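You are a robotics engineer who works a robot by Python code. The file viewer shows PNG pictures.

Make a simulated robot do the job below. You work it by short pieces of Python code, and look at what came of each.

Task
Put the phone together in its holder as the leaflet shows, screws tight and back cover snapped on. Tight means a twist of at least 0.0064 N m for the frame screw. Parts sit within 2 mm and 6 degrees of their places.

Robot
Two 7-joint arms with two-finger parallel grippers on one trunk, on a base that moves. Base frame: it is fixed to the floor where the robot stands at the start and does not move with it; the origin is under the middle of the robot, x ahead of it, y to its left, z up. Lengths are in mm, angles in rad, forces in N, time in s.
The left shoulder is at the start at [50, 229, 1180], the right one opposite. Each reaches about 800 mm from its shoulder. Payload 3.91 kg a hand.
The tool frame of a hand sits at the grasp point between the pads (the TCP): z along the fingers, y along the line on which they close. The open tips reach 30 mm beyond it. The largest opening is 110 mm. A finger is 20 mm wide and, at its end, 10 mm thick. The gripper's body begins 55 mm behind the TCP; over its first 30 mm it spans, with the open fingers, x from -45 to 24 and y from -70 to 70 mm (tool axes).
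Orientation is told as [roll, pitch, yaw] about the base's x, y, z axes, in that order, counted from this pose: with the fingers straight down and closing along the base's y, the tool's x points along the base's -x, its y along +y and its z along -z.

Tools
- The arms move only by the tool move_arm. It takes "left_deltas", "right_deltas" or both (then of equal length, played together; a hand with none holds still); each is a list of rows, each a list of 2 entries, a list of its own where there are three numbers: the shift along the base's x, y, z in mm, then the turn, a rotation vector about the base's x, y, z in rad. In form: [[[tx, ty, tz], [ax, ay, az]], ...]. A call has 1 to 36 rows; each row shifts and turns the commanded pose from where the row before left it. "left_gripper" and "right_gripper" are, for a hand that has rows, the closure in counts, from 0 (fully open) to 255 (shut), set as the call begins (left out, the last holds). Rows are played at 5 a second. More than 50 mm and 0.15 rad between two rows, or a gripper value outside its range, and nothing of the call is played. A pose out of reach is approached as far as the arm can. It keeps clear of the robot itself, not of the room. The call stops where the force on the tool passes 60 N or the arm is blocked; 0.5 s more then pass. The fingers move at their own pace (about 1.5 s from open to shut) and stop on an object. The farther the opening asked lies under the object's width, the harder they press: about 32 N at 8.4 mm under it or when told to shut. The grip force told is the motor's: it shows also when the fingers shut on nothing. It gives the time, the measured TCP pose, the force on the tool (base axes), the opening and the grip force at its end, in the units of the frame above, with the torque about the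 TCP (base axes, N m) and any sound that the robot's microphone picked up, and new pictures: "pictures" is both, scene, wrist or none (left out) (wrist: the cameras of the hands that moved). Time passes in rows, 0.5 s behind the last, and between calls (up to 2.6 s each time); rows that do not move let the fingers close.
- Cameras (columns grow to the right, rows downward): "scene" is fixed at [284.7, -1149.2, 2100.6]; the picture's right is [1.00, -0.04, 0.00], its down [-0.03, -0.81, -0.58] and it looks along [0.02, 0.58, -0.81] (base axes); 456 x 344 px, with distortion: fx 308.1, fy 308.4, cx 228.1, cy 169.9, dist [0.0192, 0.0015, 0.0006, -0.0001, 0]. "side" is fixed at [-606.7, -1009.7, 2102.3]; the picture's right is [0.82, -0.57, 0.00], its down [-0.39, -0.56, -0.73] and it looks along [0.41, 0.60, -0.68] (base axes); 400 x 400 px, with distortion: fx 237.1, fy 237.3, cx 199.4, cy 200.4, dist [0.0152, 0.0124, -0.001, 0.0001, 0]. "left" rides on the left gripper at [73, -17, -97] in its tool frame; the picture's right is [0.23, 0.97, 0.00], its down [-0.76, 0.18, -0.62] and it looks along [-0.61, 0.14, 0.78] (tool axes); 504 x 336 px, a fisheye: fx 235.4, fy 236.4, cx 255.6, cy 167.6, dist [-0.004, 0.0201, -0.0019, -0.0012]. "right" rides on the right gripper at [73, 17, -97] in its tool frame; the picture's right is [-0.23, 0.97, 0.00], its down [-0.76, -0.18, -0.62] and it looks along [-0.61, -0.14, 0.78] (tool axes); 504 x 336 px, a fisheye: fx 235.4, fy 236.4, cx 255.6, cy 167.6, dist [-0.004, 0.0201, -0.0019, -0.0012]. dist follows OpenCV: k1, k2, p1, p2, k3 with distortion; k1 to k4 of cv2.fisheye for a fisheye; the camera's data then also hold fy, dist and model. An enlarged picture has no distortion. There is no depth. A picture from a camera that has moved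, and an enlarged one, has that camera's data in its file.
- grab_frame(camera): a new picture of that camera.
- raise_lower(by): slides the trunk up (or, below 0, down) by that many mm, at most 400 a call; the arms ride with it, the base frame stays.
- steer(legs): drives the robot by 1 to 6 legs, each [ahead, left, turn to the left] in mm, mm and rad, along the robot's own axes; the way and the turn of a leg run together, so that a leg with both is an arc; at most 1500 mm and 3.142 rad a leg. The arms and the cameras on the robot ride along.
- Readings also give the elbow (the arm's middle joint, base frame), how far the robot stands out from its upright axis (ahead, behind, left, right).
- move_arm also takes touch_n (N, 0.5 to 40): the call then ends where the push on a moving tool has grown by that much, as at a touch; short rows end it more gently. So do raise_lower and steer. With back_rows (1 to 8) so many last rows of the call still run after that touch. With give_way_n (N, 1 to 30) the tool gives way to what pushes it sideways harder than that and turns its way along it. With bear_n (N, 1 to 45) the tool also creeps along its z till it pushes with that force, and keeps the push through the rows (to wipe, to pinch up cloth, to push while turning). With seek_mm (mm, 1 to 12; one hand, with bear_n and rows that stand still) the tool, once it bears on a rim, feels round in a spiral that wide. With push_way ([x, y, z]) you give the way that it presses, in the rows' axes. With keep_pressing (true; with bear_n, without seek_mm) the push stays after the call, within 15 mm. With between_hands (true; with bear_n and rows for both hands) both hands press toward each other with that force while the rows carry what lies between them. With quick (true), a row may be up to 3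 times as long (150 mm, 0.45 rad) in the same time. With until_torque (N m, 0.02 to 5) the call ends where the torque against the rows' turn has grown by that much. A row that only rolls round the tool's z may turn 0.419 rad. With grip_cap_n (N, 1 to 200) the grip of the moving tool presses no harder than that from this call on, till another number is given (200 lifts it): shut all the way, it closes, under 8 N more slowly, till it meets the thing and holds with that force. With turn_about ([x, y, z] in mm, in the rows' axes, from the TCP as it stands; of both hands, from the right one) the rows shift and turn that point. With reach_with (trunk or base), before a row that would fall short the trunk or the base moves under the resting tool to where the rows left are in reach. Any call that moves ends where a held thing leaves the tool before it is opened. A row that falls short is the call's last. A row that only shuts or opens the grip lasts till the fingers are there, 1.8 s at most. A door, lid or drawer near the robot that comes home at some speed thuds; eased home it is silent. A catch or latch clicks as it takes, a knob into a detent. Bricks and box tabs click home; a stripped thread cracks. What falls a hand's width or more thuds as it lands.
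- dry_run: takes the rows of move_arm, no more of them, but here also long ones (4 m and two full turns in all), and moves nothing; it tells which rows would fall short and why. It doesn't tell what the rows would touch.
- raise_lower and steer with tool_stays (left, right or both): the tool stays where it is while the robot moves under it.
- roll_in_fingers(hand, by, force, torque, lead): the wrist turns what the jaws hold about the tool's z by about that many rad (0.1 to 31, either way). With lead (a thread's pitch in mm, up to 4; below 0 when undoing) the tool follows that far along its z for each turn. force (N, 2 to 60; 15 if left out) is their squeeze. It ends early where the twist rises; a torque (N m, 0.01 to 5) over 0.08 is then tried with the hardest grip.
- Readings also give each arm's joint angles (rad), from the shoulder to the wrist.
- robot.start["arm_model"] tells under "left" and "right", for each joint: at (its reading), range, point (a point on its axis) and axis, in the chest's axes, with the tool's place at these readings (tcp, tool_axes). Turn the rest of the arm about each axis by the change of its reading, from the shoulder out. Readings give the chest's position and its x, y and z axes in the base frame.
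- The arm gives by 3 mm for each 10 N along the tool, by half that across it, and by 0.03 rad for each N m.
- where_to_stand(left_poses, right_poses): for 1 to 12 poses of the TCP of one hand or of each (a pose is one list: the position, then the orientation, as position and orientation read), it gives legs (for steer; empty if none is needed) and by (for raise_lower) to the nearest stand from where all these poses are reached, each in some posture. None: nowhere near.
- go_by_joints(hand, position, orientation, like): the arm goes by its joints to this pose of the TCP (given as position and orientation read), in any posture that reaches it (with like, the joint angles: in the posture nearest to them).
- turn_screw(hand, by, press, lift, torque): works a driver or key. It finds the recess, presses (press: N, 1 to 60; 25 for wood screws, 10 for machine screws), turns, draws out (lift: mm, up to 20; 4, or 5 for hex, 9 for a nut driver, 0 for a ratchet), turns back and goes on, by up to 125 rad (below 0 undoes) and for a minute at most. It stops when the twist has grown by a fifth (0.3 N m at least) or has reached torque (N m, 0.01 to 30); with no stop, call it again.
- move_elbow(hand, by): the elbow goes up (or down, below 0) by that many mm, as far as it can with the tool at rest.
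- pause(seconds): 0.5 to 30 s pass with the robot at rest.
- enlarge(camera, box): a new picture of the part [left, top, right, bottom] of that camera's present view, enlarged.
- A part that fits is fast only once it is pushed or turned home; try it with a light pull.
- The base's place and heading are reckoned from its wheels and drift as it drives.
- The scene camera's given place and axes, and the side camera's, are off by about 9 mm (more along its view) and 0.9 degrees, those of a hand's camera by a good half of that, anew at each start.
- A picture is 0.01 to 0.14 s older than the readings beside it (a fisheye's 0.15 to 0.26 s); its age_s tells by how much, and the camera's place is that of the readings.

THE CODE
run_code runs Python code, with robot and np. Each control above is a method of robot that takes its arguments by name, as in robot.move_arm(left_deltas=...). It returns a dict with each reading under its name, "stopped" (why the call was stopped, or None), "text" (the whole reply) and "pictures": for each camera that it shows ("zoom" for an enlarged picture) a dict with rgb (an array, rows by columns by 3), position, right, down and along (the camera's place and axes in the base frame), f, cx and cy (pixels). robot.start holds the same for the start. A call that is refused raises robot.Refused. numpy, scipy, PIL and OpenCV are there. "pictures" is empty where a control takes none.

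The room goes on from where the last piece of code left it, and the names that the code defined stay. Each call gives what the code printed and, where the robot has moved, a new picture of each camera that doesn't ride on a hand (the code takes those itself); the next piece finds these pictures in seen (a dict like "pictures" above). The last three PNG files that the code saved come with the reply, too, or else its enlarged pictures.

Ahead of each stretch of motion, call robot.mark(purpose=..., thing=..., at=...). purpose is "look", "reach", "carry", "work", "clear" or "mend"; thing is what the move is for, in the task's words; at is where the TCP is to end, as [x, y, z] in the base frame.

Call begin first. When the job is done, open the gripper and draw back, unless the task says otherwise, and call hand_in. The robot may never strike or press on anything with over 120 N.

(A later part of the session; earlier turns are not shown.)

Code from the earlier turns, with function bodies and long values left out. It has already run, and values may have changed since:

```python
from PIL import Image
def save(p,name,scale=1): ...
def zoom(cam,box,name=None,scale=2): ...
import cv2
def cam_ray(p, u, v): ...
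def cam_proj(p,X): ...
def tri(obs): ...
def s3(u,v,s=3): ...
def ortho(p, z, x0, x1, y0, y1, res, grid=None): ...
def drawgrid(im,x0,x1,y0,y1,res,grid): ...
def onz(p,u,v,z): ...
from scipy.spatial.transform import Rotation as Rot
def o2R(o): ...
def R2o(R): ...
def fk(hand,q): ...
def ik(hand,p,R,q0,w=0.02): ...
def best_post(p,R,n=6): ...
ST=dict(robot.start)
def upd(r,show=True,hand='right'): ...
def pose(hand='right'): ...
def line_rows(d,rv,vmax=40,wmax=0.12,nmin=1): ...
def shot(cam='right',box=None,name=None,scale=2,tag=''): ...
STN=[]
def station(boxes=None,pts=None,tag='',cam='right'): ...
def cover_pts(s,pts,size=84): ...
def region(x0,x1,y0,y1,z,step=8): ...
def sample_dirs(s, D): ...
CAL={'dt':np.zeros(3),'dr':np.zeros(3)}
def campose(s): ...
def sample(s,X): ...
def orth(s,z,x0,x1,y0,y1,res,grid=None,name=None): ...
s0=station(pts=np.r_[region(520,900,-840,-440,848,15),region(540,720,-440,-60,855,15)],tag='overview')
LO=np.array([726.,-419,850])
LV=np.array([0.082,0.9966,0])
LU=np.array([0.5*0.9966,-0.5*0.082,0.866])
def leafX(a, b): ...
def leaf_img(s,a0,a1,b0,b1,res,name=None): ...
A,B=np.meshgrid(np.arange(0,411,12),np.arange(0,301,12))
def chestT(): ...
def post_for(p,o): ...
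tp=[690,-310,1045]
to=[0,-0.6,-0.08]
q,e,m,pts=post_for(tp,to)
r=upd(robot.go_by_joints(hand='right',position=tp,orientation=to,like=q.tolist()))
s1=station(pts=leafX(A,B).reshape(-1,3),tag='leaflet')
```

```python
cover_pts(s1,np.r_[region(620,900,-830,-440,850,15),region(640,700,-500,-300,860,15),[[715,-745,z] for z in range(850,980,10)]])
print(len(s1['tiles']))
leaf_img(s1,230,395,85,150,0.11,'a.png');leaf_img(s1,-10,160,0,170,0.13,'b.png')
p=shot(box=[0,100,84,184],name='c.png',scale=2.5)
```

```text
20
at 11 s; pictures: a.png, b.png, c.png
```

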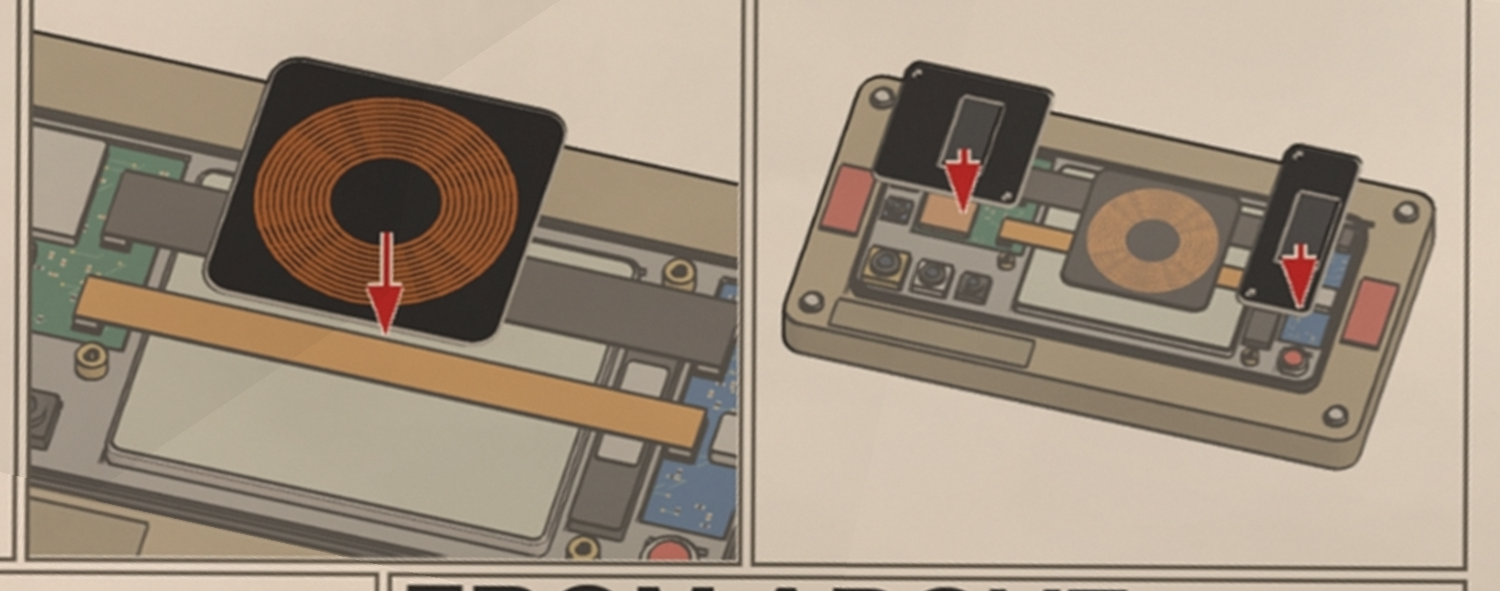

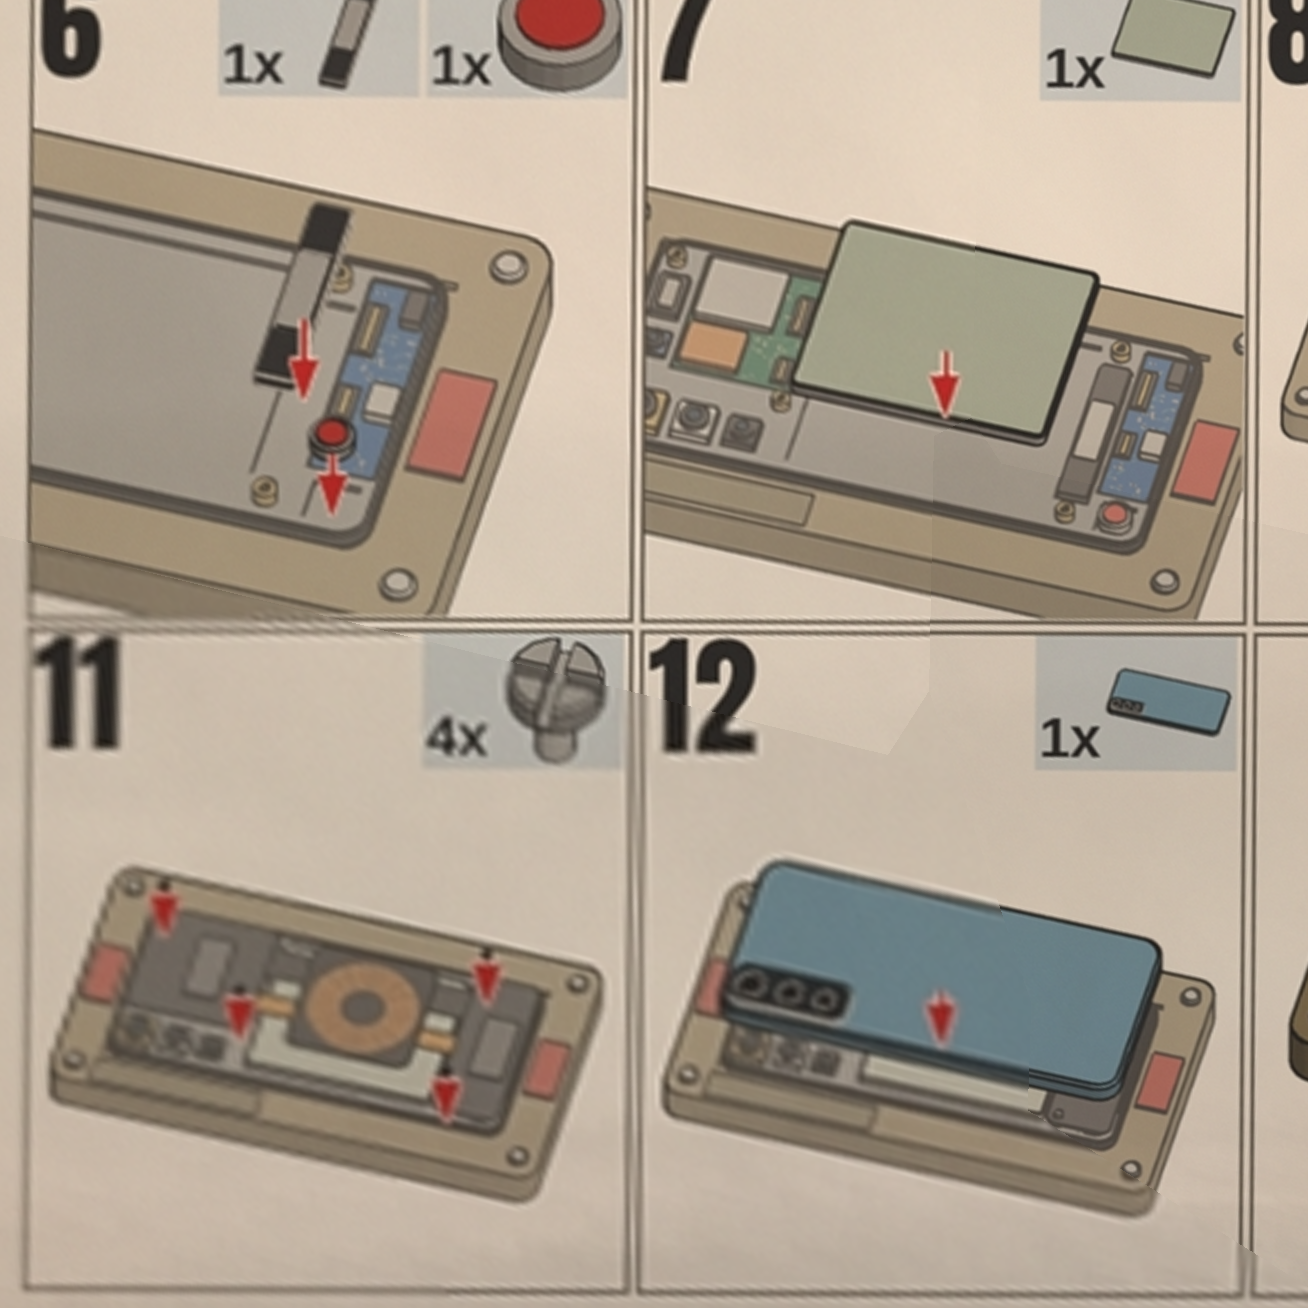

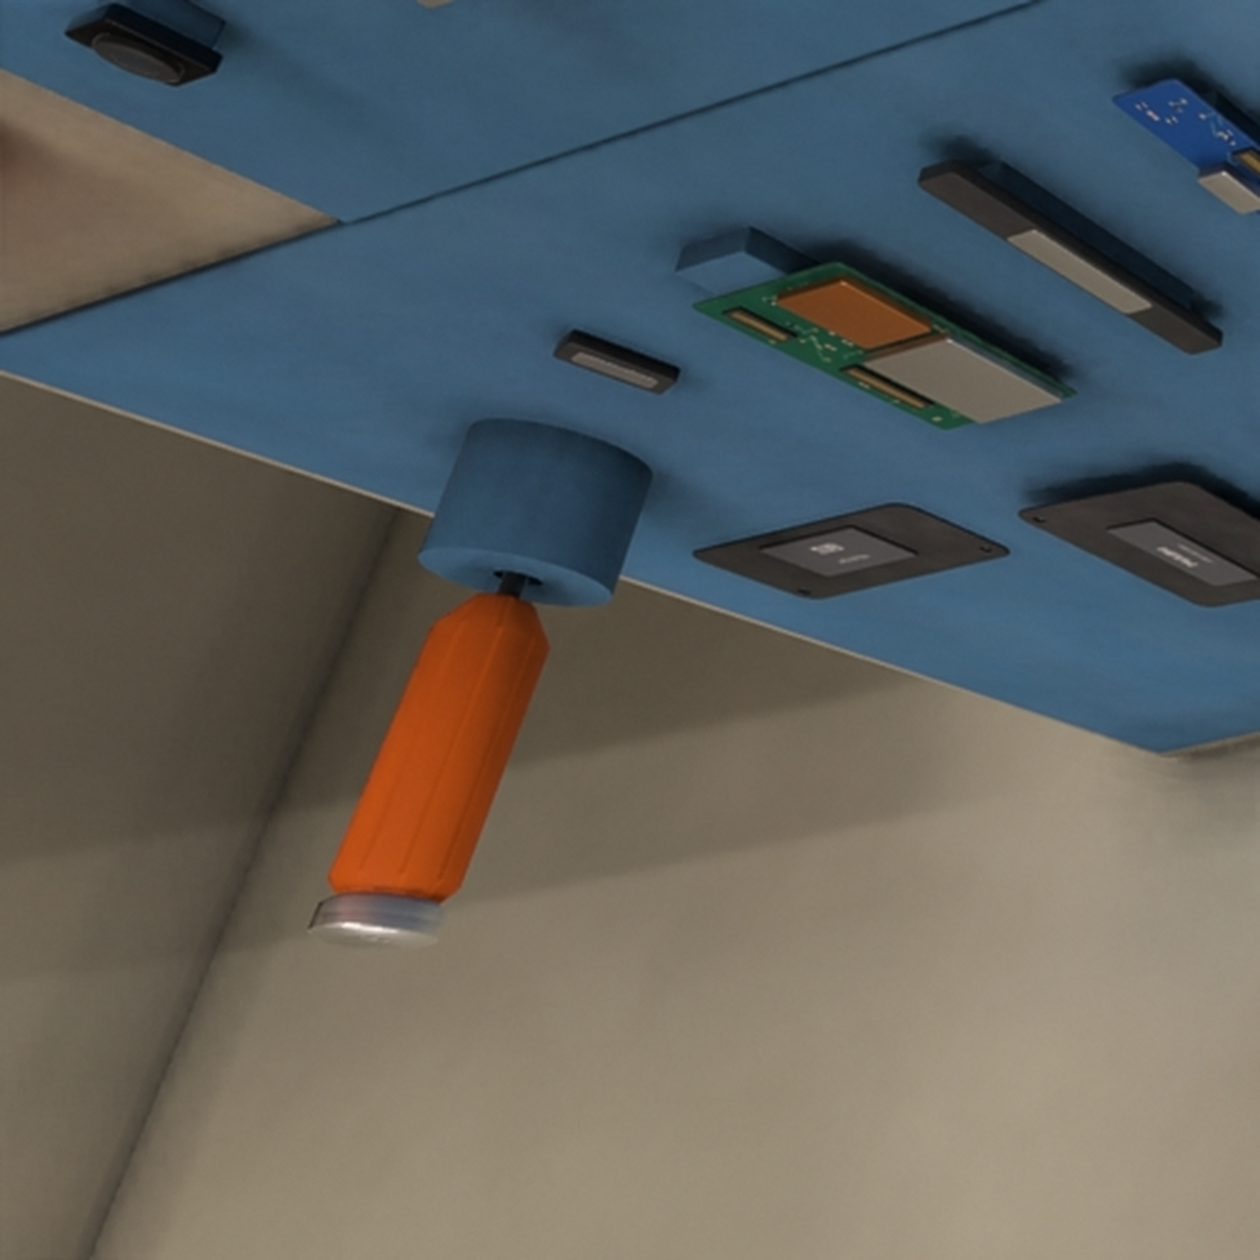

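```python
from scipy.spatial.transform import Slerp
def path_rows(wps,start=None,vmax=42,wmax=0.13,blend=25,nmin=1,ease=True):
    # wps: list of (p,R); rounded corners, eased ends
    p0,R0_=start if start is not None else pose()
    P=[np.array(p0,float)]+[np.array(w[0],float) for w in wps];Rs=[R0_]+[w[1] for w in wps]
    rv=[np.zeros(3)]
    Q=Rot.from_matrix(np.array(Rs))
    L=[max(np.linalg.norm(P[i+1]-P[i])/vmax,(Q[i+1]*Q[i].inv()).magnitude()/wmax,1e-6) for i in range(len(P)-1)]
    S=np.r_[0,np.cumsum(L)];sl=Slerp(S,Q);P=np.array(P)
    def pos(s):
        p=np.array([np.interp(s,S,P[:,k]) for k in range(3)])
        for i in range(1,len(P)-1):
            la=np.linalg.norm(P[i]-P[i-1]);lb=np.linalg.norm(P[i+1]-P[i])
            if la<1e-3 or lb<1e-3: continue
            ha=L[i-1]*min(0.45,blend/la);hb=L[i]*min(0.45,blend/lb)
            if S[i]-ha<s<S[i]+hb:
                a=P[i]+(P[i-1]-P[i])*ha/L[i-1];b=P[i]+(P[i+1]-P[i])*hb/L[i];t=(s-S[i]+ha)/(ha+hb)
                p=(1-t)**2*a+2*t*(1-t)*P[i]+t*t*b
        return p
    n=max(nmin,int(np.ceil(S[-1])))
    while True:
        w=np.ones(n)
        if ease and n>=3:
            w[0]=0.45;w[-1]=0.3
            if n>=5: w[-2]=0.7;w[1]=0.85
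        s=np.r_[0,np.cumsum(w)]/w.sum()*S[-1];s[-1]=S[-1]
        ps=np.array([pos(x) for x in s]);qs=sl(s)
        d=np.diff(ps,axis=0);r=(qs[1:]*qs[:-1].inv()).as_rotvec()
        if np.linalg.norm(d,axis=1).max()<=min(49,vmax*1.15) and np.linalg.norm(r,axis=1).max()<=min(0.148,wmax*1.12): break
        n+=1
    return [[a.tolist(),b.tolist()] for a,b in zip(d,r)]
def cnt(w): return float(np.clip((110-w)/110*255,0,255))
def YR(yaw,pitch=0,roll=0): return o2R([roll,pitch,yaw])
def go(wps,w=None,still=0,vmax=42,nmin=1,blend=25,show=True,check=True,**kw):
    rows=path_rows(wps,vmax=vmax,nmin=nmin,blend=blend)
    if check and len(rows)>3:
        t=robot.dry_run(right_deltas=rows[:36])['text']
        if 'every row' not in t: print('DRY:',t);raise RuntimeError('reach')
    rows+=[[[0,0,0],[0,0,0]]]*still
    if w is not None: kw['right_gripper']=int(round(cnt(w)))
    while rows:
        r=upd(robot.move_arm(right_deltas=rows[:36],**kw),show);rows=rows[36:]
        if r['stopped']: break
    return r
robot.mark(purpose='reach',thing='frame',at=[647,-212,950])
go([([647,-212,950],YR(-0.08))])
s2=station(pts=np.r_[region(555,745,-290,-50,856,10),region(560,690,-500,-290,860,12)],tag='frame hover')
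print(len(s2['tiles']));save(s2['full'],'a.png',2)
orth(s2,856,555,745,-280,-140,0.15,10,'b.png');
```

```text
t 12.7 stop None | p [647.8, -210.7, 950.8] o [-0.006, 0.003, -0.076] F [0.4, -0.2, 0.1] M [-0.01, -0.01, 0.0] w 110.0 g 0.1
    ["right joints allow a turn about the tool's z of: [4.363, -1.571]"]
14
at 13 s; pictures: scene, side, a.png, b.png
```

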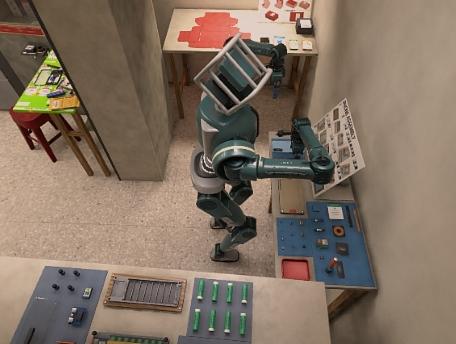

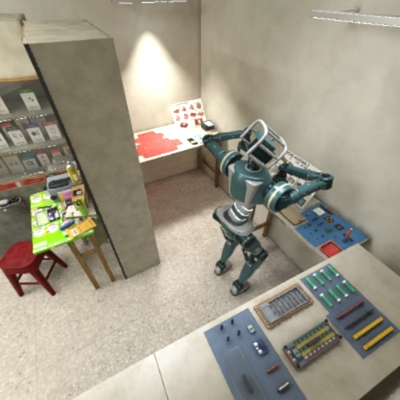

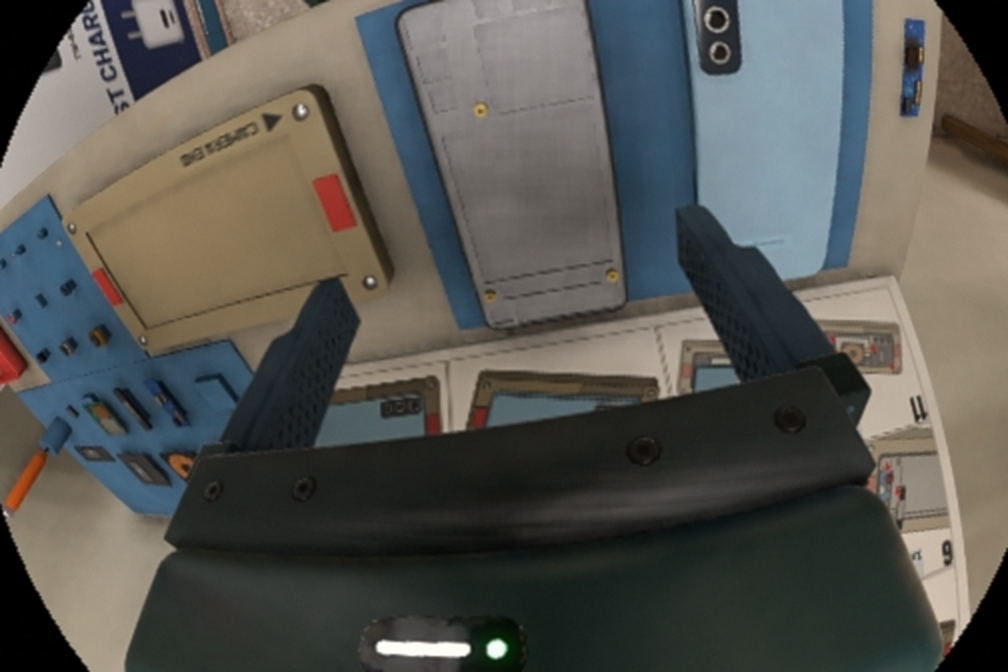

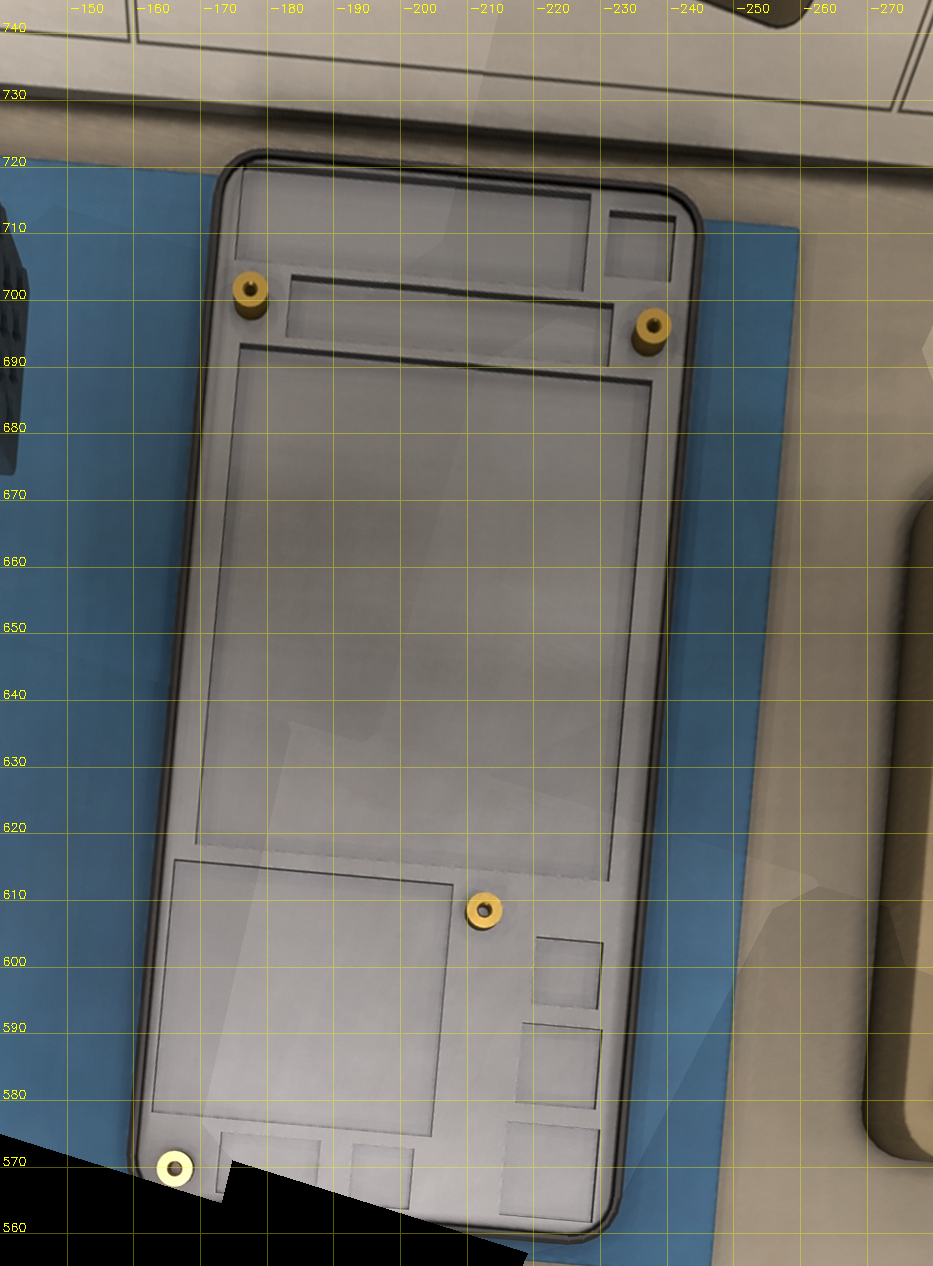

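```python
CMD={'p':np.array([690,-310,1045.])+(np.array([647,-212,950])-np.array([689.9,-310.2,1045.1])),'R':YR(-0.08)@o2R([0.005,-0.599,-0.082]).T@o2R([0,-0.6,-0.08])}
def gray(im): return cv2.cvtColor(im,cv2.COLOR_RGB2GRAY)
def rect(s,O,U,V,a0,a1,b0,b1,res):
    a=np.arange(a0,a1,res);b=np.arange(b1,b0,-res);A_,B_=np.meshgrid(a,b)
    im,m=sample(s,O+A_[...,None]*U+B_[...,None]*V)
    return im,m,(lambda u,v:O+np.multiply.outer(a0+np.asarray(u)*res,U)+np.multiply.outer(b1-np.asarray(v)*res,V))
def to_dir(s,X):
    C,R=campose(s);d=(np.asarray(X)-C)@R;return d/np.linalg.norm(d,axis=-1,keepdims=True)
TR=[]  # tracks: dict station id -> direction in camera axes
def ncc_at(ga,gb,u,v,h,srch,du=0,dv=0):
    u=int(round(u));v=int(round(v));ub=u+int(round(du));vb=v+int(round(dv))
    if min(u-h,v-h,ub-h-srch,vb-h-srch)<0 or u+h>=ga.shape[1] or v+h>=ga.shape[0] or ub+h+srch>=gb.shape[1] or vb+h+srch>=gb.shape[0]: return None
    T_=ga[v-h:v+h+1,u-h:u+h+1];S_=gb[vb-h-srch:vb+h+srch+1,ub-h-srch:ub+h+srch+1]
    c=cv2.matchTemplate(S_,T_,cv2.TM_CCOEFF_NORMED);j,i=np.unravel_index(c.argmax(),c.shape)
    if i in(0,c.shape[1]-1) or j in(0,c.shape[0]-1): return None
    g=np.array([(c[j,i+1]-c[j,i-1])/2,(c[j+1,i]-c[j-1,i])/2])
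    hxy=(c[j+1,i+1]-c[j+1,i-1]-c[j-1,i+1]+c[j-1,i-1])/4
    H=np.array([[c[j,i+1]-2*c[j,i]+c[j,i-1],hxy],[hxy,c[j+1,i]-2*c[j,i]+c[j-1,i]]])
    if np.linalg.det(H)<=0: return None
    o=-np.linalg.solve(H,g)
    if np.abs(o).max()>1.2: return None
    c2=c.copy();c2[max(0,j-6):j+7,max(0,i-6):i+7]=-1
    return ub+i-srch+o[0],vb+j-srch+o[1],c[j,i],c2.max()
def band(im,res,lo=0.3,hi=3):
    g=gray(im).astype(np.float32);return cv2.GaussianBlur(g,(0,0),max(lo/res,0.6))-cv2.GaussianBlur(g,(0,0),hi/res)
def match_plane(sa,others,O,U,V,a0,a1,b0,b1,res=0.3,srch=16,h=6,n=120,thr=0.8,mind=8):
    ia,ma,fX=rect(sa,O,U,V,a0,a1,b0,b1,res);ga=band(ia,res)
    ma=cv2.erode(ma.astype(np.uint8),np.ones((21,21),np.uint8))
    cs=cv2.goodFeaturesToTrack(ga,n,0.02,mind/res,mask=ma,blockSize=9)
    if cs is None: return []
    cs=cs[:,0];out=[{sa['id']:to_dir(sa,fX(round(u),round(v)))} for u,v in cs]
    for sb in others:
        ib,mb,_=rect(sb,O,U,V,a0,a1,b0,b1,res);gb=band(ib,res)
        for t,(u,v) in zip(out,cs):
            m=ncc_at(ga,gb,u,v,int(h/res),int(srch/res))
            if m and m[2]>thr and m[2]-m[3]>0.08 and mb[int(m[1]),int(m[0])]: t[sb['id']]=to_dir(sb,fX(m[0],m[1]))
    return [t for t in out if len(t)>1]
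EX=np.array([1.,0,0]);EY=np.array([0,1.,0]);EZ=np.array([0,0,1.])
def match_z(sa,others,z,x0,x1,y0,y1,**k): return match_plane(sa,others,np.array([0,0,z*1.]),-EY,EX,-y1,-y0,x0,x1,**k)
t1=match_plane(s1,[s0,s2],LO+410*LV,-LV,LU,-25,435,-25,300,n=200)
t2=match_z(s0,[s1,s2],856,520,930,-850,-430,n=150,thr=0.75)
t3=match_z(s2,[s0,s1],858,530,760,-530,-30,n=80,thr=0.75)
print(len(t1),len(t2),len(t3),[sum(i in t for t in t1+t2+t3) for i in range(3)])
def tri_dirs(t):
    A_=np.zeros((3,3));b=np.zeros(3)
    for i,d in t.items():
        C,R=campose(STN[i]);w=R@d;M=np.eye(3)-np.outer(w,w);A_+=M;b+=M@C
    return np.linalg.solve(A_,b)
def track_res(t):
    X=tri_dirs(t);return X,max(np.linalg.norm(to_dir(STN[i],X)-d)*np.linalg.norm(X-campose(STN[i])[0]) for i,d in t.items())
for tt in (t1,t2,t3): print(np.round(np.percentile([track_res(t)[1] for t in tt],[10,50,90]),2))
```

```text
94 31 28 [142, 139, 35]
[0.22 0.71 1.18]
[0.64 0.98 3.03]
[1.66 3.23 3.42]
at 13 s; pictures: none, as the robot has not moved
```

```python
TR=t1+t2+t3
from scipy.sparse import lil_matrix
def ba(tracks,sp=0.7,sr=0.002,sobs=0.0005,verbose=True,extra=None):
    ids=sorted({i for t in tracks for i in t});ix={i:k for k,i in enumerate(ids)};n=len(ids);m=len(tracks)
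    X0=np.array([tri_dirs(t) for t in tracks])
    si=np.array([ix[i] for t in tracks for i in t]);pi=np.array([k for k,t in enumerate(tracks) for i in t]);D=np.array([d for t in tracks for d in t.values()])
    e1=np.cross(D,[0.3,1,0.1]);e1/=np.linalg.norm(e1,axis=1,keepdims=True);e2=np.cross(D,e1)
    C0=np.array([STN[i]['C'] for i in ids]);R0s=np.array([STN[i]['R'] for i in ids]);P0=np.array([STN[i]['tcp'][0] for i in ids])
    def poses(x):
        dt=x[:3];dR=Rot.from_rotvec(x[3:6]*1e-3).as_matrix();e=x[6:6+6*n].reshape(n,6)
        Re=Rot.from_rotvec(e[:,3:]*1e-3).as_matrix()
        C=P0+e[:,:3]+np.einsum('nij,nj->ni',Re,C0+R0s@dt-P0);R=Re@R0s@dR
        return C,R,e
    def f(x):
        C,R,e=poses(x);X=x[6+6*n:].reshape(m,3)
        d=np.einsum('nij,ni->nj',R[si],X[pi]-C[si]);d/=np.linalg.norm(d,axis=1,keepdims=True)
        r=np.stack([(d*e1).sum(1),(d*e2).sum(1)],1)/sobs
        nr=np.linalg.norm(r,axis=1,keepdims=True)+1e-9;r=r*np.sqrt(4*np.log1p(nr**2/4))/nr
        return np.r_[r.ravel(),x[:3]/4,x[3:6]/7,(e/np.r_[[sp]*3,[sr*1e3]*3]).ravel()]
    x=np.r_[CAL['dt'],CAL['dr']*1e3,np.concatenate([STN[i].get('e',np.zeros(6)) for i in ids]),X0.ravel()]
    No=len(si)
    import scipy.sparse as sps,scipy.sparse.linalg as spl
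    lam=1e-4;r0=f(x)
    for it in range(60):
        rows=[];cols=[];vals=[];ro=np.arange(2*No);h=1e-4
        for k in range(6):
            dx=np.zeros_like(x);dx[k]=h;j=(f(x+dx)-r0)/h;nz=np.r_[ro,2*No+k];rows+=[nz];cols+=[np.full(len(nz),k)];vals+=[j[nz]]
            dx=np.zeros_like(x);dx[6+k:6+6*n:6]=h;j=(f(x+dx)-r0)/h
            rows+=[ro,2*No+6+6*np.arange(n)+k];cols+=[6+6*np.repeat(si,2)+k,6+6*np.arange(n)+k];vals+=[j[ro],j[2*No+6+6*np.arange(n)+k]]
        for k in range(3):
            dx=np.zeros_like(x);dx[6+6*n+k::3]=h;j=(f(x+dx)-r0)/h;rows+=[ro];cols+=[6+6*n+3*np.repeat(pi,2)+k];vals+=[j[ro]]
        J=sps.csr_matrix((np.concatenate(vals),(np.concatenate(rows),np.concatenate(cols))),shape=(len(r0),len(x)))
        H=(J.T@J).tocsc();g=J.T@r0;ok=False
        for _ in range(8):
            st=-spl.spsolve(H+lam*sps.diags(H.diagonal()+1e-6),g);r1=f(x+st)
            if r1@r1<r0@r0: ok=True;break
            lam*=10
        if not ok: break
        dec=r0@r0-r1@r1;x=x+st;r0=r1;lam=max(lam/10,1e-9)
        if dec<1e-3: break
    C,R,e=poses(x);CAL['dt']=x[:3].copy();CAL['dr']=x[3:6]*1e-3
    for i in ids: STN[i]['Cb']=C[ix[i]];STN[i]['Rb']=R[ix[i]];STN[i]['e']=e[ix[i]].copy()
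    rr=np.linalg.norm(r0[:2*No].reshape(-1,2),axis=1)
    if verbose:
        E=np.zeros((len(x),6));E[:6]=np.eye(6);cov=spl.spsolve(H+1e-9*sps.eye(len(x)),E)[:6]
        print('it',it,'cal',x[:6],'sd',np.sqrt(np.abs(np.diag(cov))),'res pct',np.percentile(rr,[50,90,99]))
        for i in ids[-12:]: print(' st',i,STN[i]['tag'],e[ix[i]].round(2),'n',(si==ix[i]).sum())
    return x
x=ba(TR)
for tt in (t1,t2,t3): print(np.round(np.percentile([track_res(t)[1] for t in tt],[10,50,90]),2))
for t in t2+t3:
    X,e=track_res(t);print(X.round(1),round(e,2),list(t))
```

```text
it 47 cal [ 0.945 -1.761 -3.31  10.229  1.931 -7.161] sd [3.857 1.515 1.574 5.679 2.851 2.343] res pct [0.161 0.575 1.986]
 st 0 overview [-0.58 -0.14  0.1  -2.78  2.26  1.35] n 142
 st 1 leaflet [ 0.03  0.82 -0.16  1.9   1.62 -0.91] n 139
 st 2 frame hover [ 0.56 -0.67  0.08  1.5  -3.35  0.97] n 35
[0.   0.02 0.08]
[0.02 0.06 0.26]
[0.02 0.05 0.13]
[ 805.6 -468.   843.4] 0.26 [0, 1]
[ 630.5 -590.6  844.4] 0.04 [0, 1]
[ 703.4 -573.2  843.1] 0.06 [0, 1]
[ 706.7 -526.9  843.5] 0.06 [0, 1]
[ 634.2 -533.7  845. ] 0.0 [0, 1]
[ 716.9 -623.2  841.9] 0.06 [0, 1]
[ 793.6 -493.5  843.6] 0.1 [0, 1]
[ 816.1 -506.   843.1] 0.21 [0, 1]
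[ 839.5 -466.5  843.1] 0.06 [0, 1]
[ 778.6 -459.8  843.6] 0.06 [0, 1]
[ 795.6 -671.2  840.5] 0.05 [0, 1]
[ 777.4 -449.9  847.8] 1.96 [0, 2]
[ 867.9 -493.   838.3] 0.03 [0, 1]
[ 655.2 -482.1  846.9] 0.31 [0, 1, 2]
[ 723.7 -575.   842.8] 0.06 [0, 1]
[ 640.3 -591.5  844.6] 0.04 [0, 1]
[ 834.3 -527.5  842.8] 0.1 [0, 1]
[ 638.9 -600.8  846.9] 0.01 [0, 1]
[ 773.  -522.   843.4] 0.24 [0, 1]
[ 647.3 -472.1  847.1] 0.22 [0, 1, 2]
[ 736.8 -624.9  841.9] 0.05 [0, 1]
[ 734.4 -646.5  842.9] 0.11 [0, 1]
[ 571.3 -465.7  848.3] 0.05 [0, 1, 2]
[ 753.4 -752.1  838.2] 7.22 [0, 1]
[ 645.8 -534.9  845.2] 0.02 [0, 1]
[ 806.7 -480.7  843.5] 0.17 [0, 1]
[ 779.4 -659.9  840.4] 0.07 [0, 1]
[ 789.  -664.4  840.5] 0.04 [0, 1]
[ 806.  -676.2  840.3] 0.04 [0, 1]
[ 807.8 -664.3  840.2] 0.07 [0, 1]
[ 777.3 -672.   840.8] 0.02 [0, 1]
[ 669.  -295.   846.7] 0.3 [2, 0, 1]
[ 572.4 -348.1  848.7] 0.03 [2, 0]
[ 576.1 -287.2  847.7] 0.03 [2, 0]
[ 573.9 -330.   848.7] 0.01 [2, 0]
[ 571.9 -319.   848.7] 0.05 [2, 0]
[ 652.8 -481.6  848.1] 0.05 [2, 1]
[ 571.2 -359.9  848.6] 0.06 [2, 0]
[ 601.7 -105.7  845.6] 0.04 [2, 0]
[ 571.1 -465.6  848.4] 0.01 [2, 1]
[ 569.2 -338.6  848.8] 0.05 [2, 0]
[ 705.7 -527.   843.8] 0.1 [2, 1]
[ 647.8 -472.6  846.9] 0.03 [2, 1]
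[ 570.2 -305.4  848.8] 0.02 [2, 0]
[ 689.7 -237.4  845.2] 0.1 [2, 0]
[ 715.6 -241.1  844.8] 0.16 [2, 0]
[ 694.9 -173.3  845.1] 0.11 [2, 0, 1]
[ 574.6 -297.8  848.7] 0.02 [2, 0]
[ 738.5 -285.4  851.3] 0.29 [2, 1]
[ 705.7 -521.   842. ] 0.09 [2, 1]
[ 557.3 -229.1  846.3] 0.07 [2, 0]
[ 610.7 -285.1  847.9] 0.02 [2, 1]
[577.  -98.9 846. ] 0.08 [2, 0]
[ 723.  -172.4  844.7] 0.12 [2, 0, 1]
[ 595.5 -472.9  848.3] 0.04 [2, 1]
[ 715.4 -524.3  842.8] 0.04 [2, 1]
[ 728.6 -531.4  841.2] 0.01 [2, 1]
[ 709.3 -452.1  839.3] 0.12 [2, 1]
[708.4 -77.7 842.6] 0.1 [2, 0, 1]
at 13 s; pictures: none, as the robot has not moved
```

```python
fa=shot(box=[130,125,214,209],name='a.png',scale=2.5);fb=shot(box=[320,90,404,174],name='b.png',scale=2.5)
s2['tiles']+=[fa,fb]
p,R=s2['tcp']
for f_,sg in((fa,-1),(fb,1)):
    for x_ in(-10,10): print(sg,x_,(cam_proj(f_,p+R@np.array([x_,55*sg,30]))+0.5)*2.5-0.5,(cam_proj(f_,p+R@np.array([x_,65*sg,30]))+0.5)*2.5-0.5)
print('nominal cam in tool',R.T@(s2['C']-p),R.T@s2['R'])
```

```text
-1 -10 [843.51  578.195] [670.269 611.57 ]
-1 10 [673.392 263.163] [487.648 302.223]
1 -10 [287.927 697.255] [476.854 660.858]
1 10 [292.6   357.023] [499.105 313.596]
nominal cam in tool [ 73.186  16.332 -97.081] [[-0.225 -0.762 -0.607]
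 [ 0.974 -0.176 -0.14 ]
 [ 0.    -0.623  0.782]]
at 13 s; pictures: a.png, b.png
```

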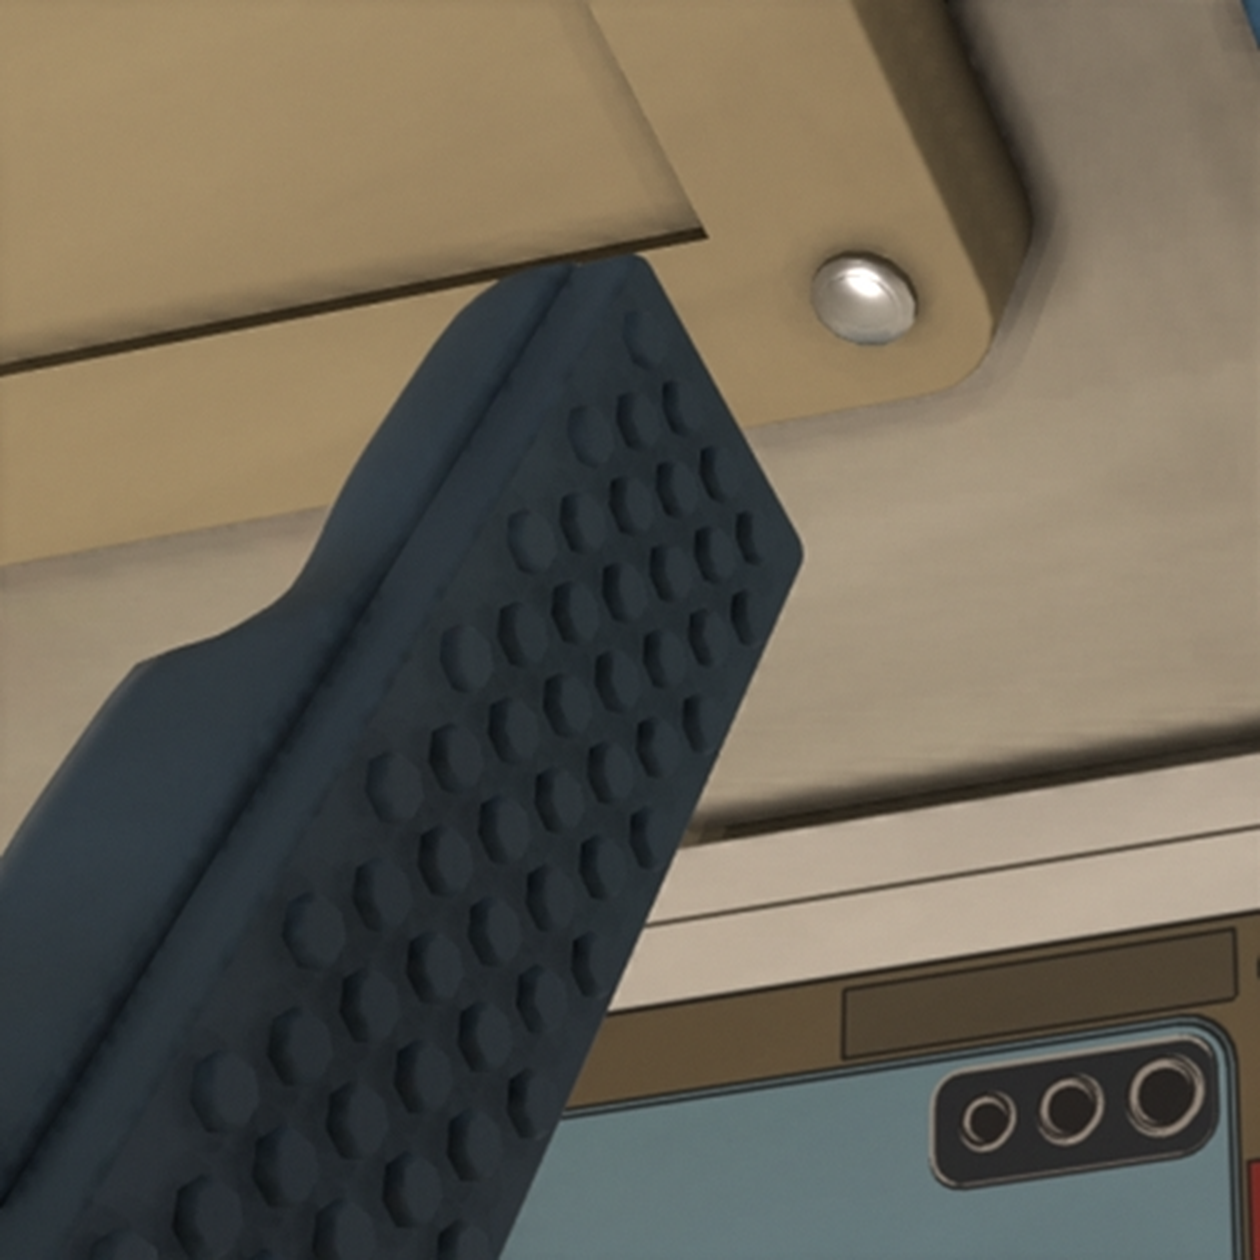

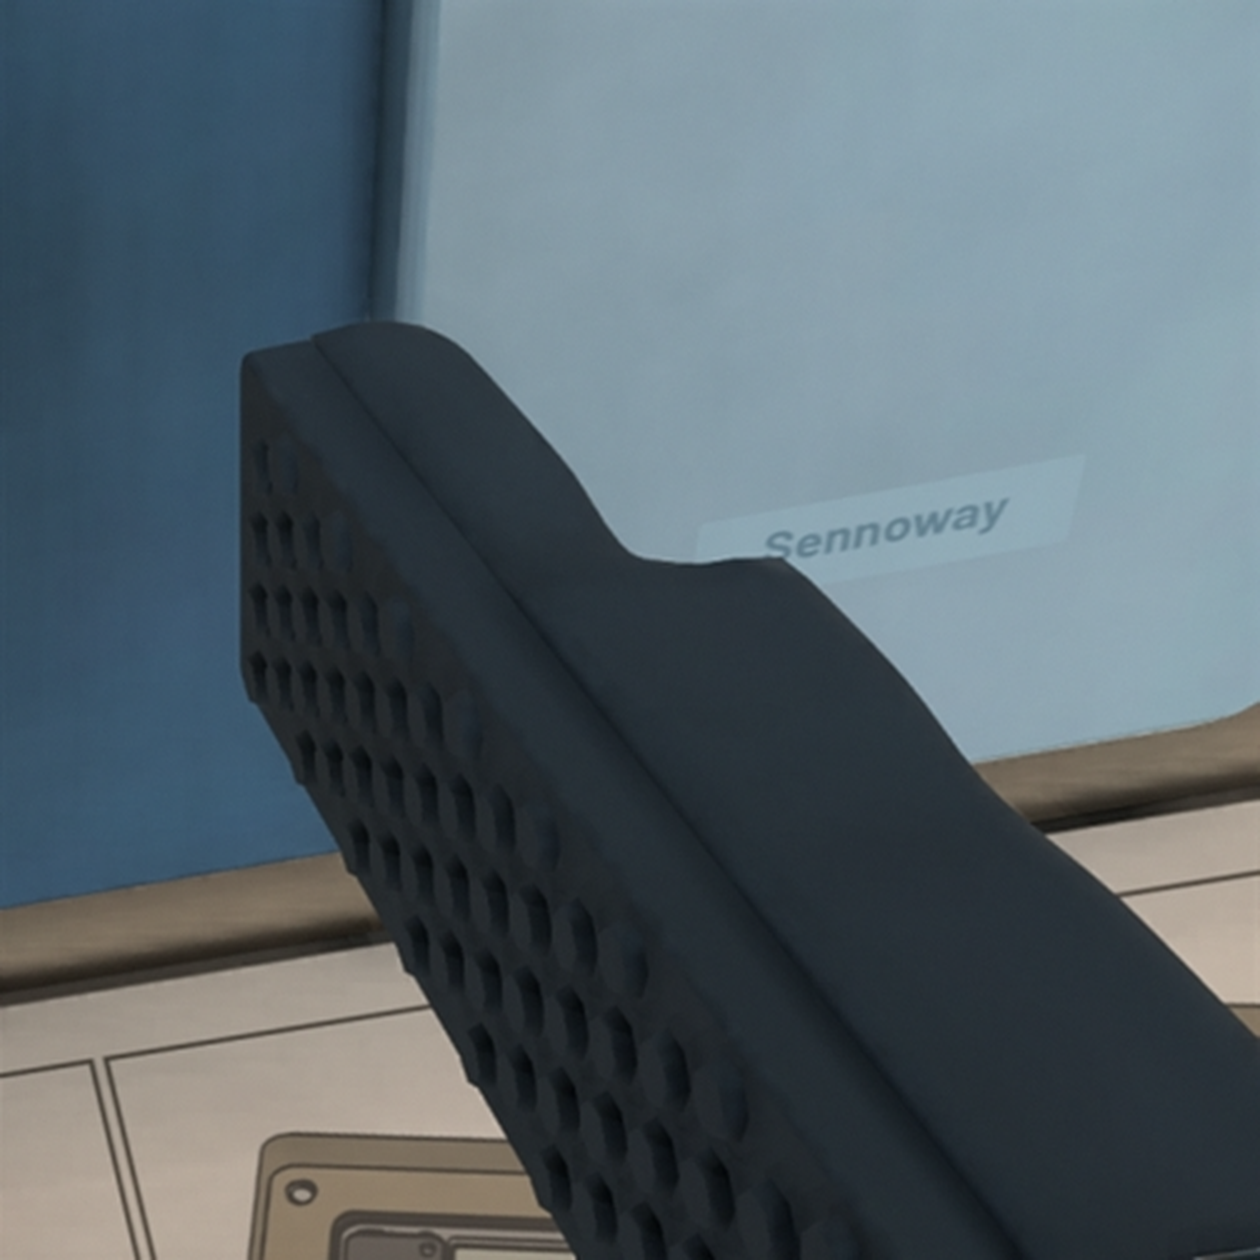

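```python
import scipy.sparse as sps,scipy.sparse.linalg as spl
# nominal camera in tool (mean over stations)
def camtool():
    Ts=np.array([s['tcp'][1].T@(s['C']-s['tcp'][0]) for s in STN if s['cam']=='right'])
    Rs=Rot.from_matrix(np.array([s['tcp'][1].T@s['R'] for s in STN if s['cam']=='right']))
    return Ts.mean(0),Rs.mean().as_matrix(),Ts
TC0,RC0,_=camtool();print(_)
def pdir(t,u,v,sc=1):
    u,v=s3(u,v,sc);d=np.array([(u-t['cx'])/t['f'],(v-t['cy'])/t['f'],1]);return d/np.linalg.norm(d)
FOBS=[(pdir(fa,643,250,2.5),1,-1,110),(pdir(fa,806,553,2.5),-1,-1,110),(pdir(fb,240,356,2.5),1,1,110),(pdir(fb,241,682,2.5),-1,1,110)]
LEVEL=[]
def ba(tracks,sp=0.7,sr=0.002,sobs=0.0004,verbose=True,fixcal=False):
    ids=sorted({i for t in tracks for i in t});ix={i:k for k,i in enumerate(ids)};n=len(ids);m=len(tracks)
    X0=np.array([tri_dirs(t) for t in tracks]);tid={id(t):k for k,t in enumerate(tracks)}
    si=np.array([ix[i] for t in tracks for i in t]);pi=np.array([k for k,t in enumerate(tracks) for i in t]);D=np.array([d for t in tracks for d in t.values()])
    e1=np.cross(D,[0.3,1,0.1]);e1/=np.linalg.norm(e1,axis=1,keepdims=True);e2=np.cross(D,e1)
    C0=np.array([STN[i]['C'] for i in ids]);R0s=np.array([STN[i]['R'] for i in ids]);P0=np.array([STN[i]['tcp'][0] for i in ids])
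    G=8;o=G+6*n;No=len(si)
    lv=[]
    for grp,sg in LEVEL:
        k=[tid[id(t)] for t in grp if id(t) in tid]
        for a in k:
            row=np.zeros(o+3*m);row[o+3*np.array(k)+2]=-1/len(k);row[o+3*a+2]+=1;lv.append(row/sg)
    Lm=sps.csr_matrix(np.array(lv)) if lv else sps.csr_matrix((0,o+3*m))
    def poses(x):
        dt=x[:3];dR=Rot.from_rotvec(x[3:6]*1e-3).as_matrix();e=x[G:o].reshape(n,6)
        Re=Rot.from_rotvec(e[:,3:]*1e-3).as_matrix()
        C=P0+e[:,:3]+np.einsum('nij,nj->ni',Re,C0+R0s@dt-P0);R=Re@R0s@dR
        return C,R,e
    def fg(g):
        tc=TC0+RC0@g[:3];rc=RC0@Rot.from_rotvec(g[3:6]*1e-3).as_matrix();out=[]
        for d,sx,sy,w in FOBS:
            v=rc.T@(np.array([sx*(9.7+g[6]),sy*(w/2+0.4+g[7]),30])-tc);v/=np.linalg.norm(v);out+=list((v-d)/0.0008)
        return np.r_[out,g[:3]/4,g[3:6]/7,g[6]/0.4,g[7]/0.3]
    wp=np.tile(1/np.r_[[sp]*3,[sr*1e3]*3],n)
    def fo(x):
        C,R,e=poses(x);X=x[o:].reshape(m,3)
        d=np.einsum('nij,ni->nj',R[si],X[pi]-C[si]);d/=np.linalg.norm(d,axis=1,keepdims=True)
        return (np.stack([(d*e1).sum(1),(d*e2).sum(1)],1)/sobs).ravel()
    def cost(x):
        r=fo(x).reshape(-1,2);rl=Lm@x
        return (4*np.log1p((r**2).sum(1)/4)).sum()+(fg(x[:G])**2).sum()+((x[G:o]*wp)**2).sum()+(4*np.log1p(rl**2/4)).sum()
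    x=np.r_[CAL['dt'],CAL['dr']*1e3,CAL.get('f',np.zeros(2)),np.concatenate([STN[i].get('e',np.zeros(6)) for i in ids]),X0.ravel()]
    lam=1e-7;c0=cost(x);ro=np.arange(2*No);h=1e-4
    for it in range(60):
        r0=fo(x);W=np.repeat(1/np.sqrt(1+(r0.reshape(-1,2)**2).sum(1)/4),2)
        rows=[];cols=[];vals=[]
        for k in range(6):
            dx=np.zeros_like(x);dx[k]=h;rows+=[ro];cols+=[np.full(2*No,k)];vals+=[(fo(x+dx)-r0)/h*W]
            dx=np.zeros_like(x);dx[G+k:o:6]=h;rows+=[ro];cols+=[G+6*np.repeat(si,2)+k];vals+=[(fo(x+dx)-r0)/h*W]
        for k in range(3):
            dx=np.zeros_like(x);dx[o+k::3]=h;rows+=[ro];cols+=[o+3*np.repeat(pi,2)+k];vals+=[(fo(x+dx)-r0)/h*W]
        J=sps.csr_matrix((np.concatenate(vals),(np.concatenate(rows),np.concatenate(cols))),shape=(2*No,len(x)))
        g0=fg(x[:G]);Jg=np.zeros((len(g0),len(x)))
        for k in range(G): Jg[:,k]=(fg(x[:G]+h*np.eye(G)[k])-g0)/h
        Jp=sps.csr_matrix((wp,(np.arange(6*n),G+np.arange(6*n))),shape=(6*n,len(x)))
        rl=Lm@x;Wl=1/np.sqrt(1+rl**2/4)
        J=sps.vstack([J,sps.csr_matrix(Jg),Jp,sps.diags(Wl)@Lm if len(rl) else Lm]).tocsr();r=np.r_[r0*W,g0,x[G:o]*wp,rl*Wl]
        H=(J.T@J).tocsc();g=J.T@r;ok=False
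        for _ in range(10):
            st=-spl.spsolve(H+lam*sps.diags(H.diagonal()+1e-6),g);c1=cost(x+st)
            if c1<c0: ok=True;break
            lam*=10
        if not ok: break
        dec=c0-c1;x=x+st;c0=c1;lam=max(lam/10,1e-10)
        if dec<1e-3: break
    C,R,e=poses(x);CAL['dt']=x[:3].copy();CAL['dr']=x[3:6]*1e-3;CAL['f']=x[6:8].copy()
    for i in ids: STN[i]['Cb']=C[ix[i]];STN[i]['Rb']=R[ix[i]];STN[i]['e']=e[ix[i]].copy()
    rr=np.linalg.norm(fo(x).reshape(-1,2),axis=1)
    if verbose:
        E=np.zeros((len(x),G));E[:G]=np.eye(G);cov=spl.spsolve(H+1e-9*sps.eye(len(x)),E)[:G]
        print('it',it,'cal',x[:G],'\n sd',np.sqrt(np.abs(np.diag(cov))),'res pct',np.percentile(rr,[50,90,99]),'finger',np.abs(fg(x[:G])[:-8]).max().round(2))
        for i in ids[-14:]: print(' st',i,STN[i]['tag'],e[ix[i]].round(2),'n',(si==ix[i]).sum())
    return x
TR=[t for t in TR if track_res(t)[1]<0.35]
def inbox(t,x0,x1,y0,y1,z0=0,z1=2000):
    X=tri_dirs(t);return x0<X[0]<x1 and y0<X[1]<y1 and z0<X[2]<z1
LEVEL=[([t for t in TR if inbox(t,785,835,-520,-455,835,850)],0.15),([t for t in TR if inbox(t,565,578,-362,-295)],0.1),
       ([t for t in TR if inbox(t,565,680,-490,-280,840,855) and (inbox(t,565,680,-490,-460) or inbox(t,565,680,-297,-280))],0.4)]
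print([len(g[0]) for g in LEVEL]);x=ba(TR)
for g,_ in LEVEL: print(np.array([tri_dirs(t) for t in g]).round(2))
```

```text
[[ 73.037  16.723 -97.677]
 [ 73.463  15.29  -96.813]
 [ 73.186  16.332 -97.081]]
[4, 7, 10]
it 18 cal [ 1.794  0.997 -2.335  0.481  4.385 -4.499  0.019 -0.001] 
 sd [0.348 0.479 0.708 3.102 2.016 1.056 0.085 0.259] res pct [0.2   0.731 1.845] finger 0.68
 st 0 overview [-1.53 -0.08  0.21 -3.57  2.49  2.38] n 140
 st 1 leaflet [ 0.9   0.78 -0.95  1.91  1.72 -0.68] n 138
 st 2 frame hover [ 0.62 -0.7   0.74  1.28 -4.4   1.84] n 34
[[ 810.52 -467.52  847.66]
 [ 798.59 -492.93  847.76]
 [ 821.05 -505.4   847.45]
 [ 811.57 -480.19  847.83]]
[[ 577.58 -347.79  850.53]
 [ 579.05 -329.75  850.61]
 [ 577.11 -318.73  850.62]
 [ 576.39 -359.58  850.39]
 [ 574.42 -338.31  850.59]
 [ 575.35 -305.15  850.64]
 [ 579.75 -297.55  850.66]]
[[ 660.34 -481.66  849.57]
 [ 652.38 -471.71  849.7 ]
 [ 576.53 -465.33  850.12]
 [ 674.06 -294.76  849.64]
 [ 581.21 -286.96  849.7 ]
 [ 657.9  -481.3   850.63]
 [ 576.36 -465.53  849.9 ]
 [ 652.98 -472.3   849.46]
 [ 615.76 -284.99  850.08]
 [ 600.72 -472.73  850.12]]
at 13 s; pictures: none, as the robot has not moved
```

```python
def tool_of(s):
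    C,R=campose(s);tc=TC0+RC0@CAL['dt'];rc=RC0@Rot.from_rotvec(CAL['dr']).as_matrix()
    Rt=R@rc.T;return C-Rt@tc,Rt
class V:
    # virtual upright camera looking at X
    def __init__(self,s,X,half,px=600,up=None,gain=1.0):
        self.s=s;C,R=campose(s);X=np.array(X,float);a=X-C;d=np.linalg.norm(a);a/=d
        if up is None: up=np.array([0,0,1.]) if abs(a[2])<0.93 else -tool_of(s)[1][:,0] if s['cam']=='right' else EX
        r=np.cross(a,up);r/=np.linalg.norm(r);dn=np.cross(a,r)
        self.Rv=R.T@np.array([r,dn,a]).T
        hx,hy=(half,half) if np.isscalar(half) else half
        self.f=px/2*d/hx;self.W=px;self.H=int(px*hy/hx);self.cx=(self.W-1)/2;self.cy=(self.H-1)/2
        u,v=np.meshgrid(np.arange(self.W),np.arange(self.H));self.raw=sample_dirs(s,self.dir(u,v))[0]
        self.im=np.clip(255*(self.raw/255.)**(1/gain),0,255).astype(np.uint8)
    def dir(self,u,v):
        u=np.asarray(u,float);v=np.asarray(v,float)
        d=np.stack([(u-self.cx)/self.f,(v-self.cy)/self.f,np.ones_like(u)],-1)@self.Rv.T;return d/np.linalg.norm(d,axis=-1,keepdims=True)
    def proj(self,X):
        d=to_dir(self.s,X)@self.Rv;return np.stack([self.cx+self.f*d[...,0]/d[...,2],self.cy+self.f*d[...,1]/d[...,2]],-1)
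    def onz(self,u,v,z):
        C,R=campose(self.s);d=R@self.dir(u,v);return C+d*(z-C[2])/d[2]
    def line(self,P,col=(255,0,0),closed=True):
        uv=self.proj(np.array(P,float));cv2.polylines(self.im,[np.round(uv*16).astype(np.int32)],closed,col,1,cv2.LINE_AA,4);return self
    def dot(self,P,col=(255,0,0),r=3):
        for u,v in self.proj(np.array(P,float).reshape(-1,3)): cv2.circle(self.im,(int(round(u*16)),int(round(v*16))),r*16,col,1,cv2.LINE_AA,4)
        return self
def sheet(ims,name,cols=2):
    ims=[i.im if isinstance(i,V) else i for i in ims];H=max(i.shape[0] for i in ims);W=max(i.shape[1] for i in ims)
    rows_=-(-len(ims)//cols);o=np.zeros((H*rows_,W*min(cols,len(ims)),3),np.uint8)
    for k,i in enumerate(ims): o[H*(k//cols):H*(k//cols)+i.shape[0],W*(k%cols):W*(k%cols)+i.shape[1]]=i
    Image.fromarray(o).save(name)
for t in TR:
    if inbox(t,540,740,-280,-50): print(tri_dirs(t).round(2),list(t))
vs=[V(s0,[565,-235,848],18,gain=1.5),V(s0,[715,-245,848],18,gain=1.5),V(s2,[565,-228,848],18,up=EX,gain=1.5),V(s2,[715,-240,848],18,gain=1.5)]
sheet(vs,'a.png')
vh=[V(s0,[670,-300,850],25),V(s2,[670,-300,850],25),V(s0,[580,-470,850],25),V(s2,[580,-470,850],25)]
sheet(vh,'b.png')
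```

```text
[ 606.71 -105.99  848.12] [2, 0]
[ 694.68 -237.31  848.47] [2, 0]
[ 720.57 -241.01  848.33] [2, 0]
[ 699.79 -173.26  848.48] [2, 0, 1]
[ 562.48 -229.03  848.19] [2, 0]
[582.06 -99.24 848.27] [2, 0]
[ 727.86 -172.4   848.33] [2, 0, 1]
[713.23 -77.88 846.16] [2, 0, 1]
at 13 s; pictures: a.png, b.png
```

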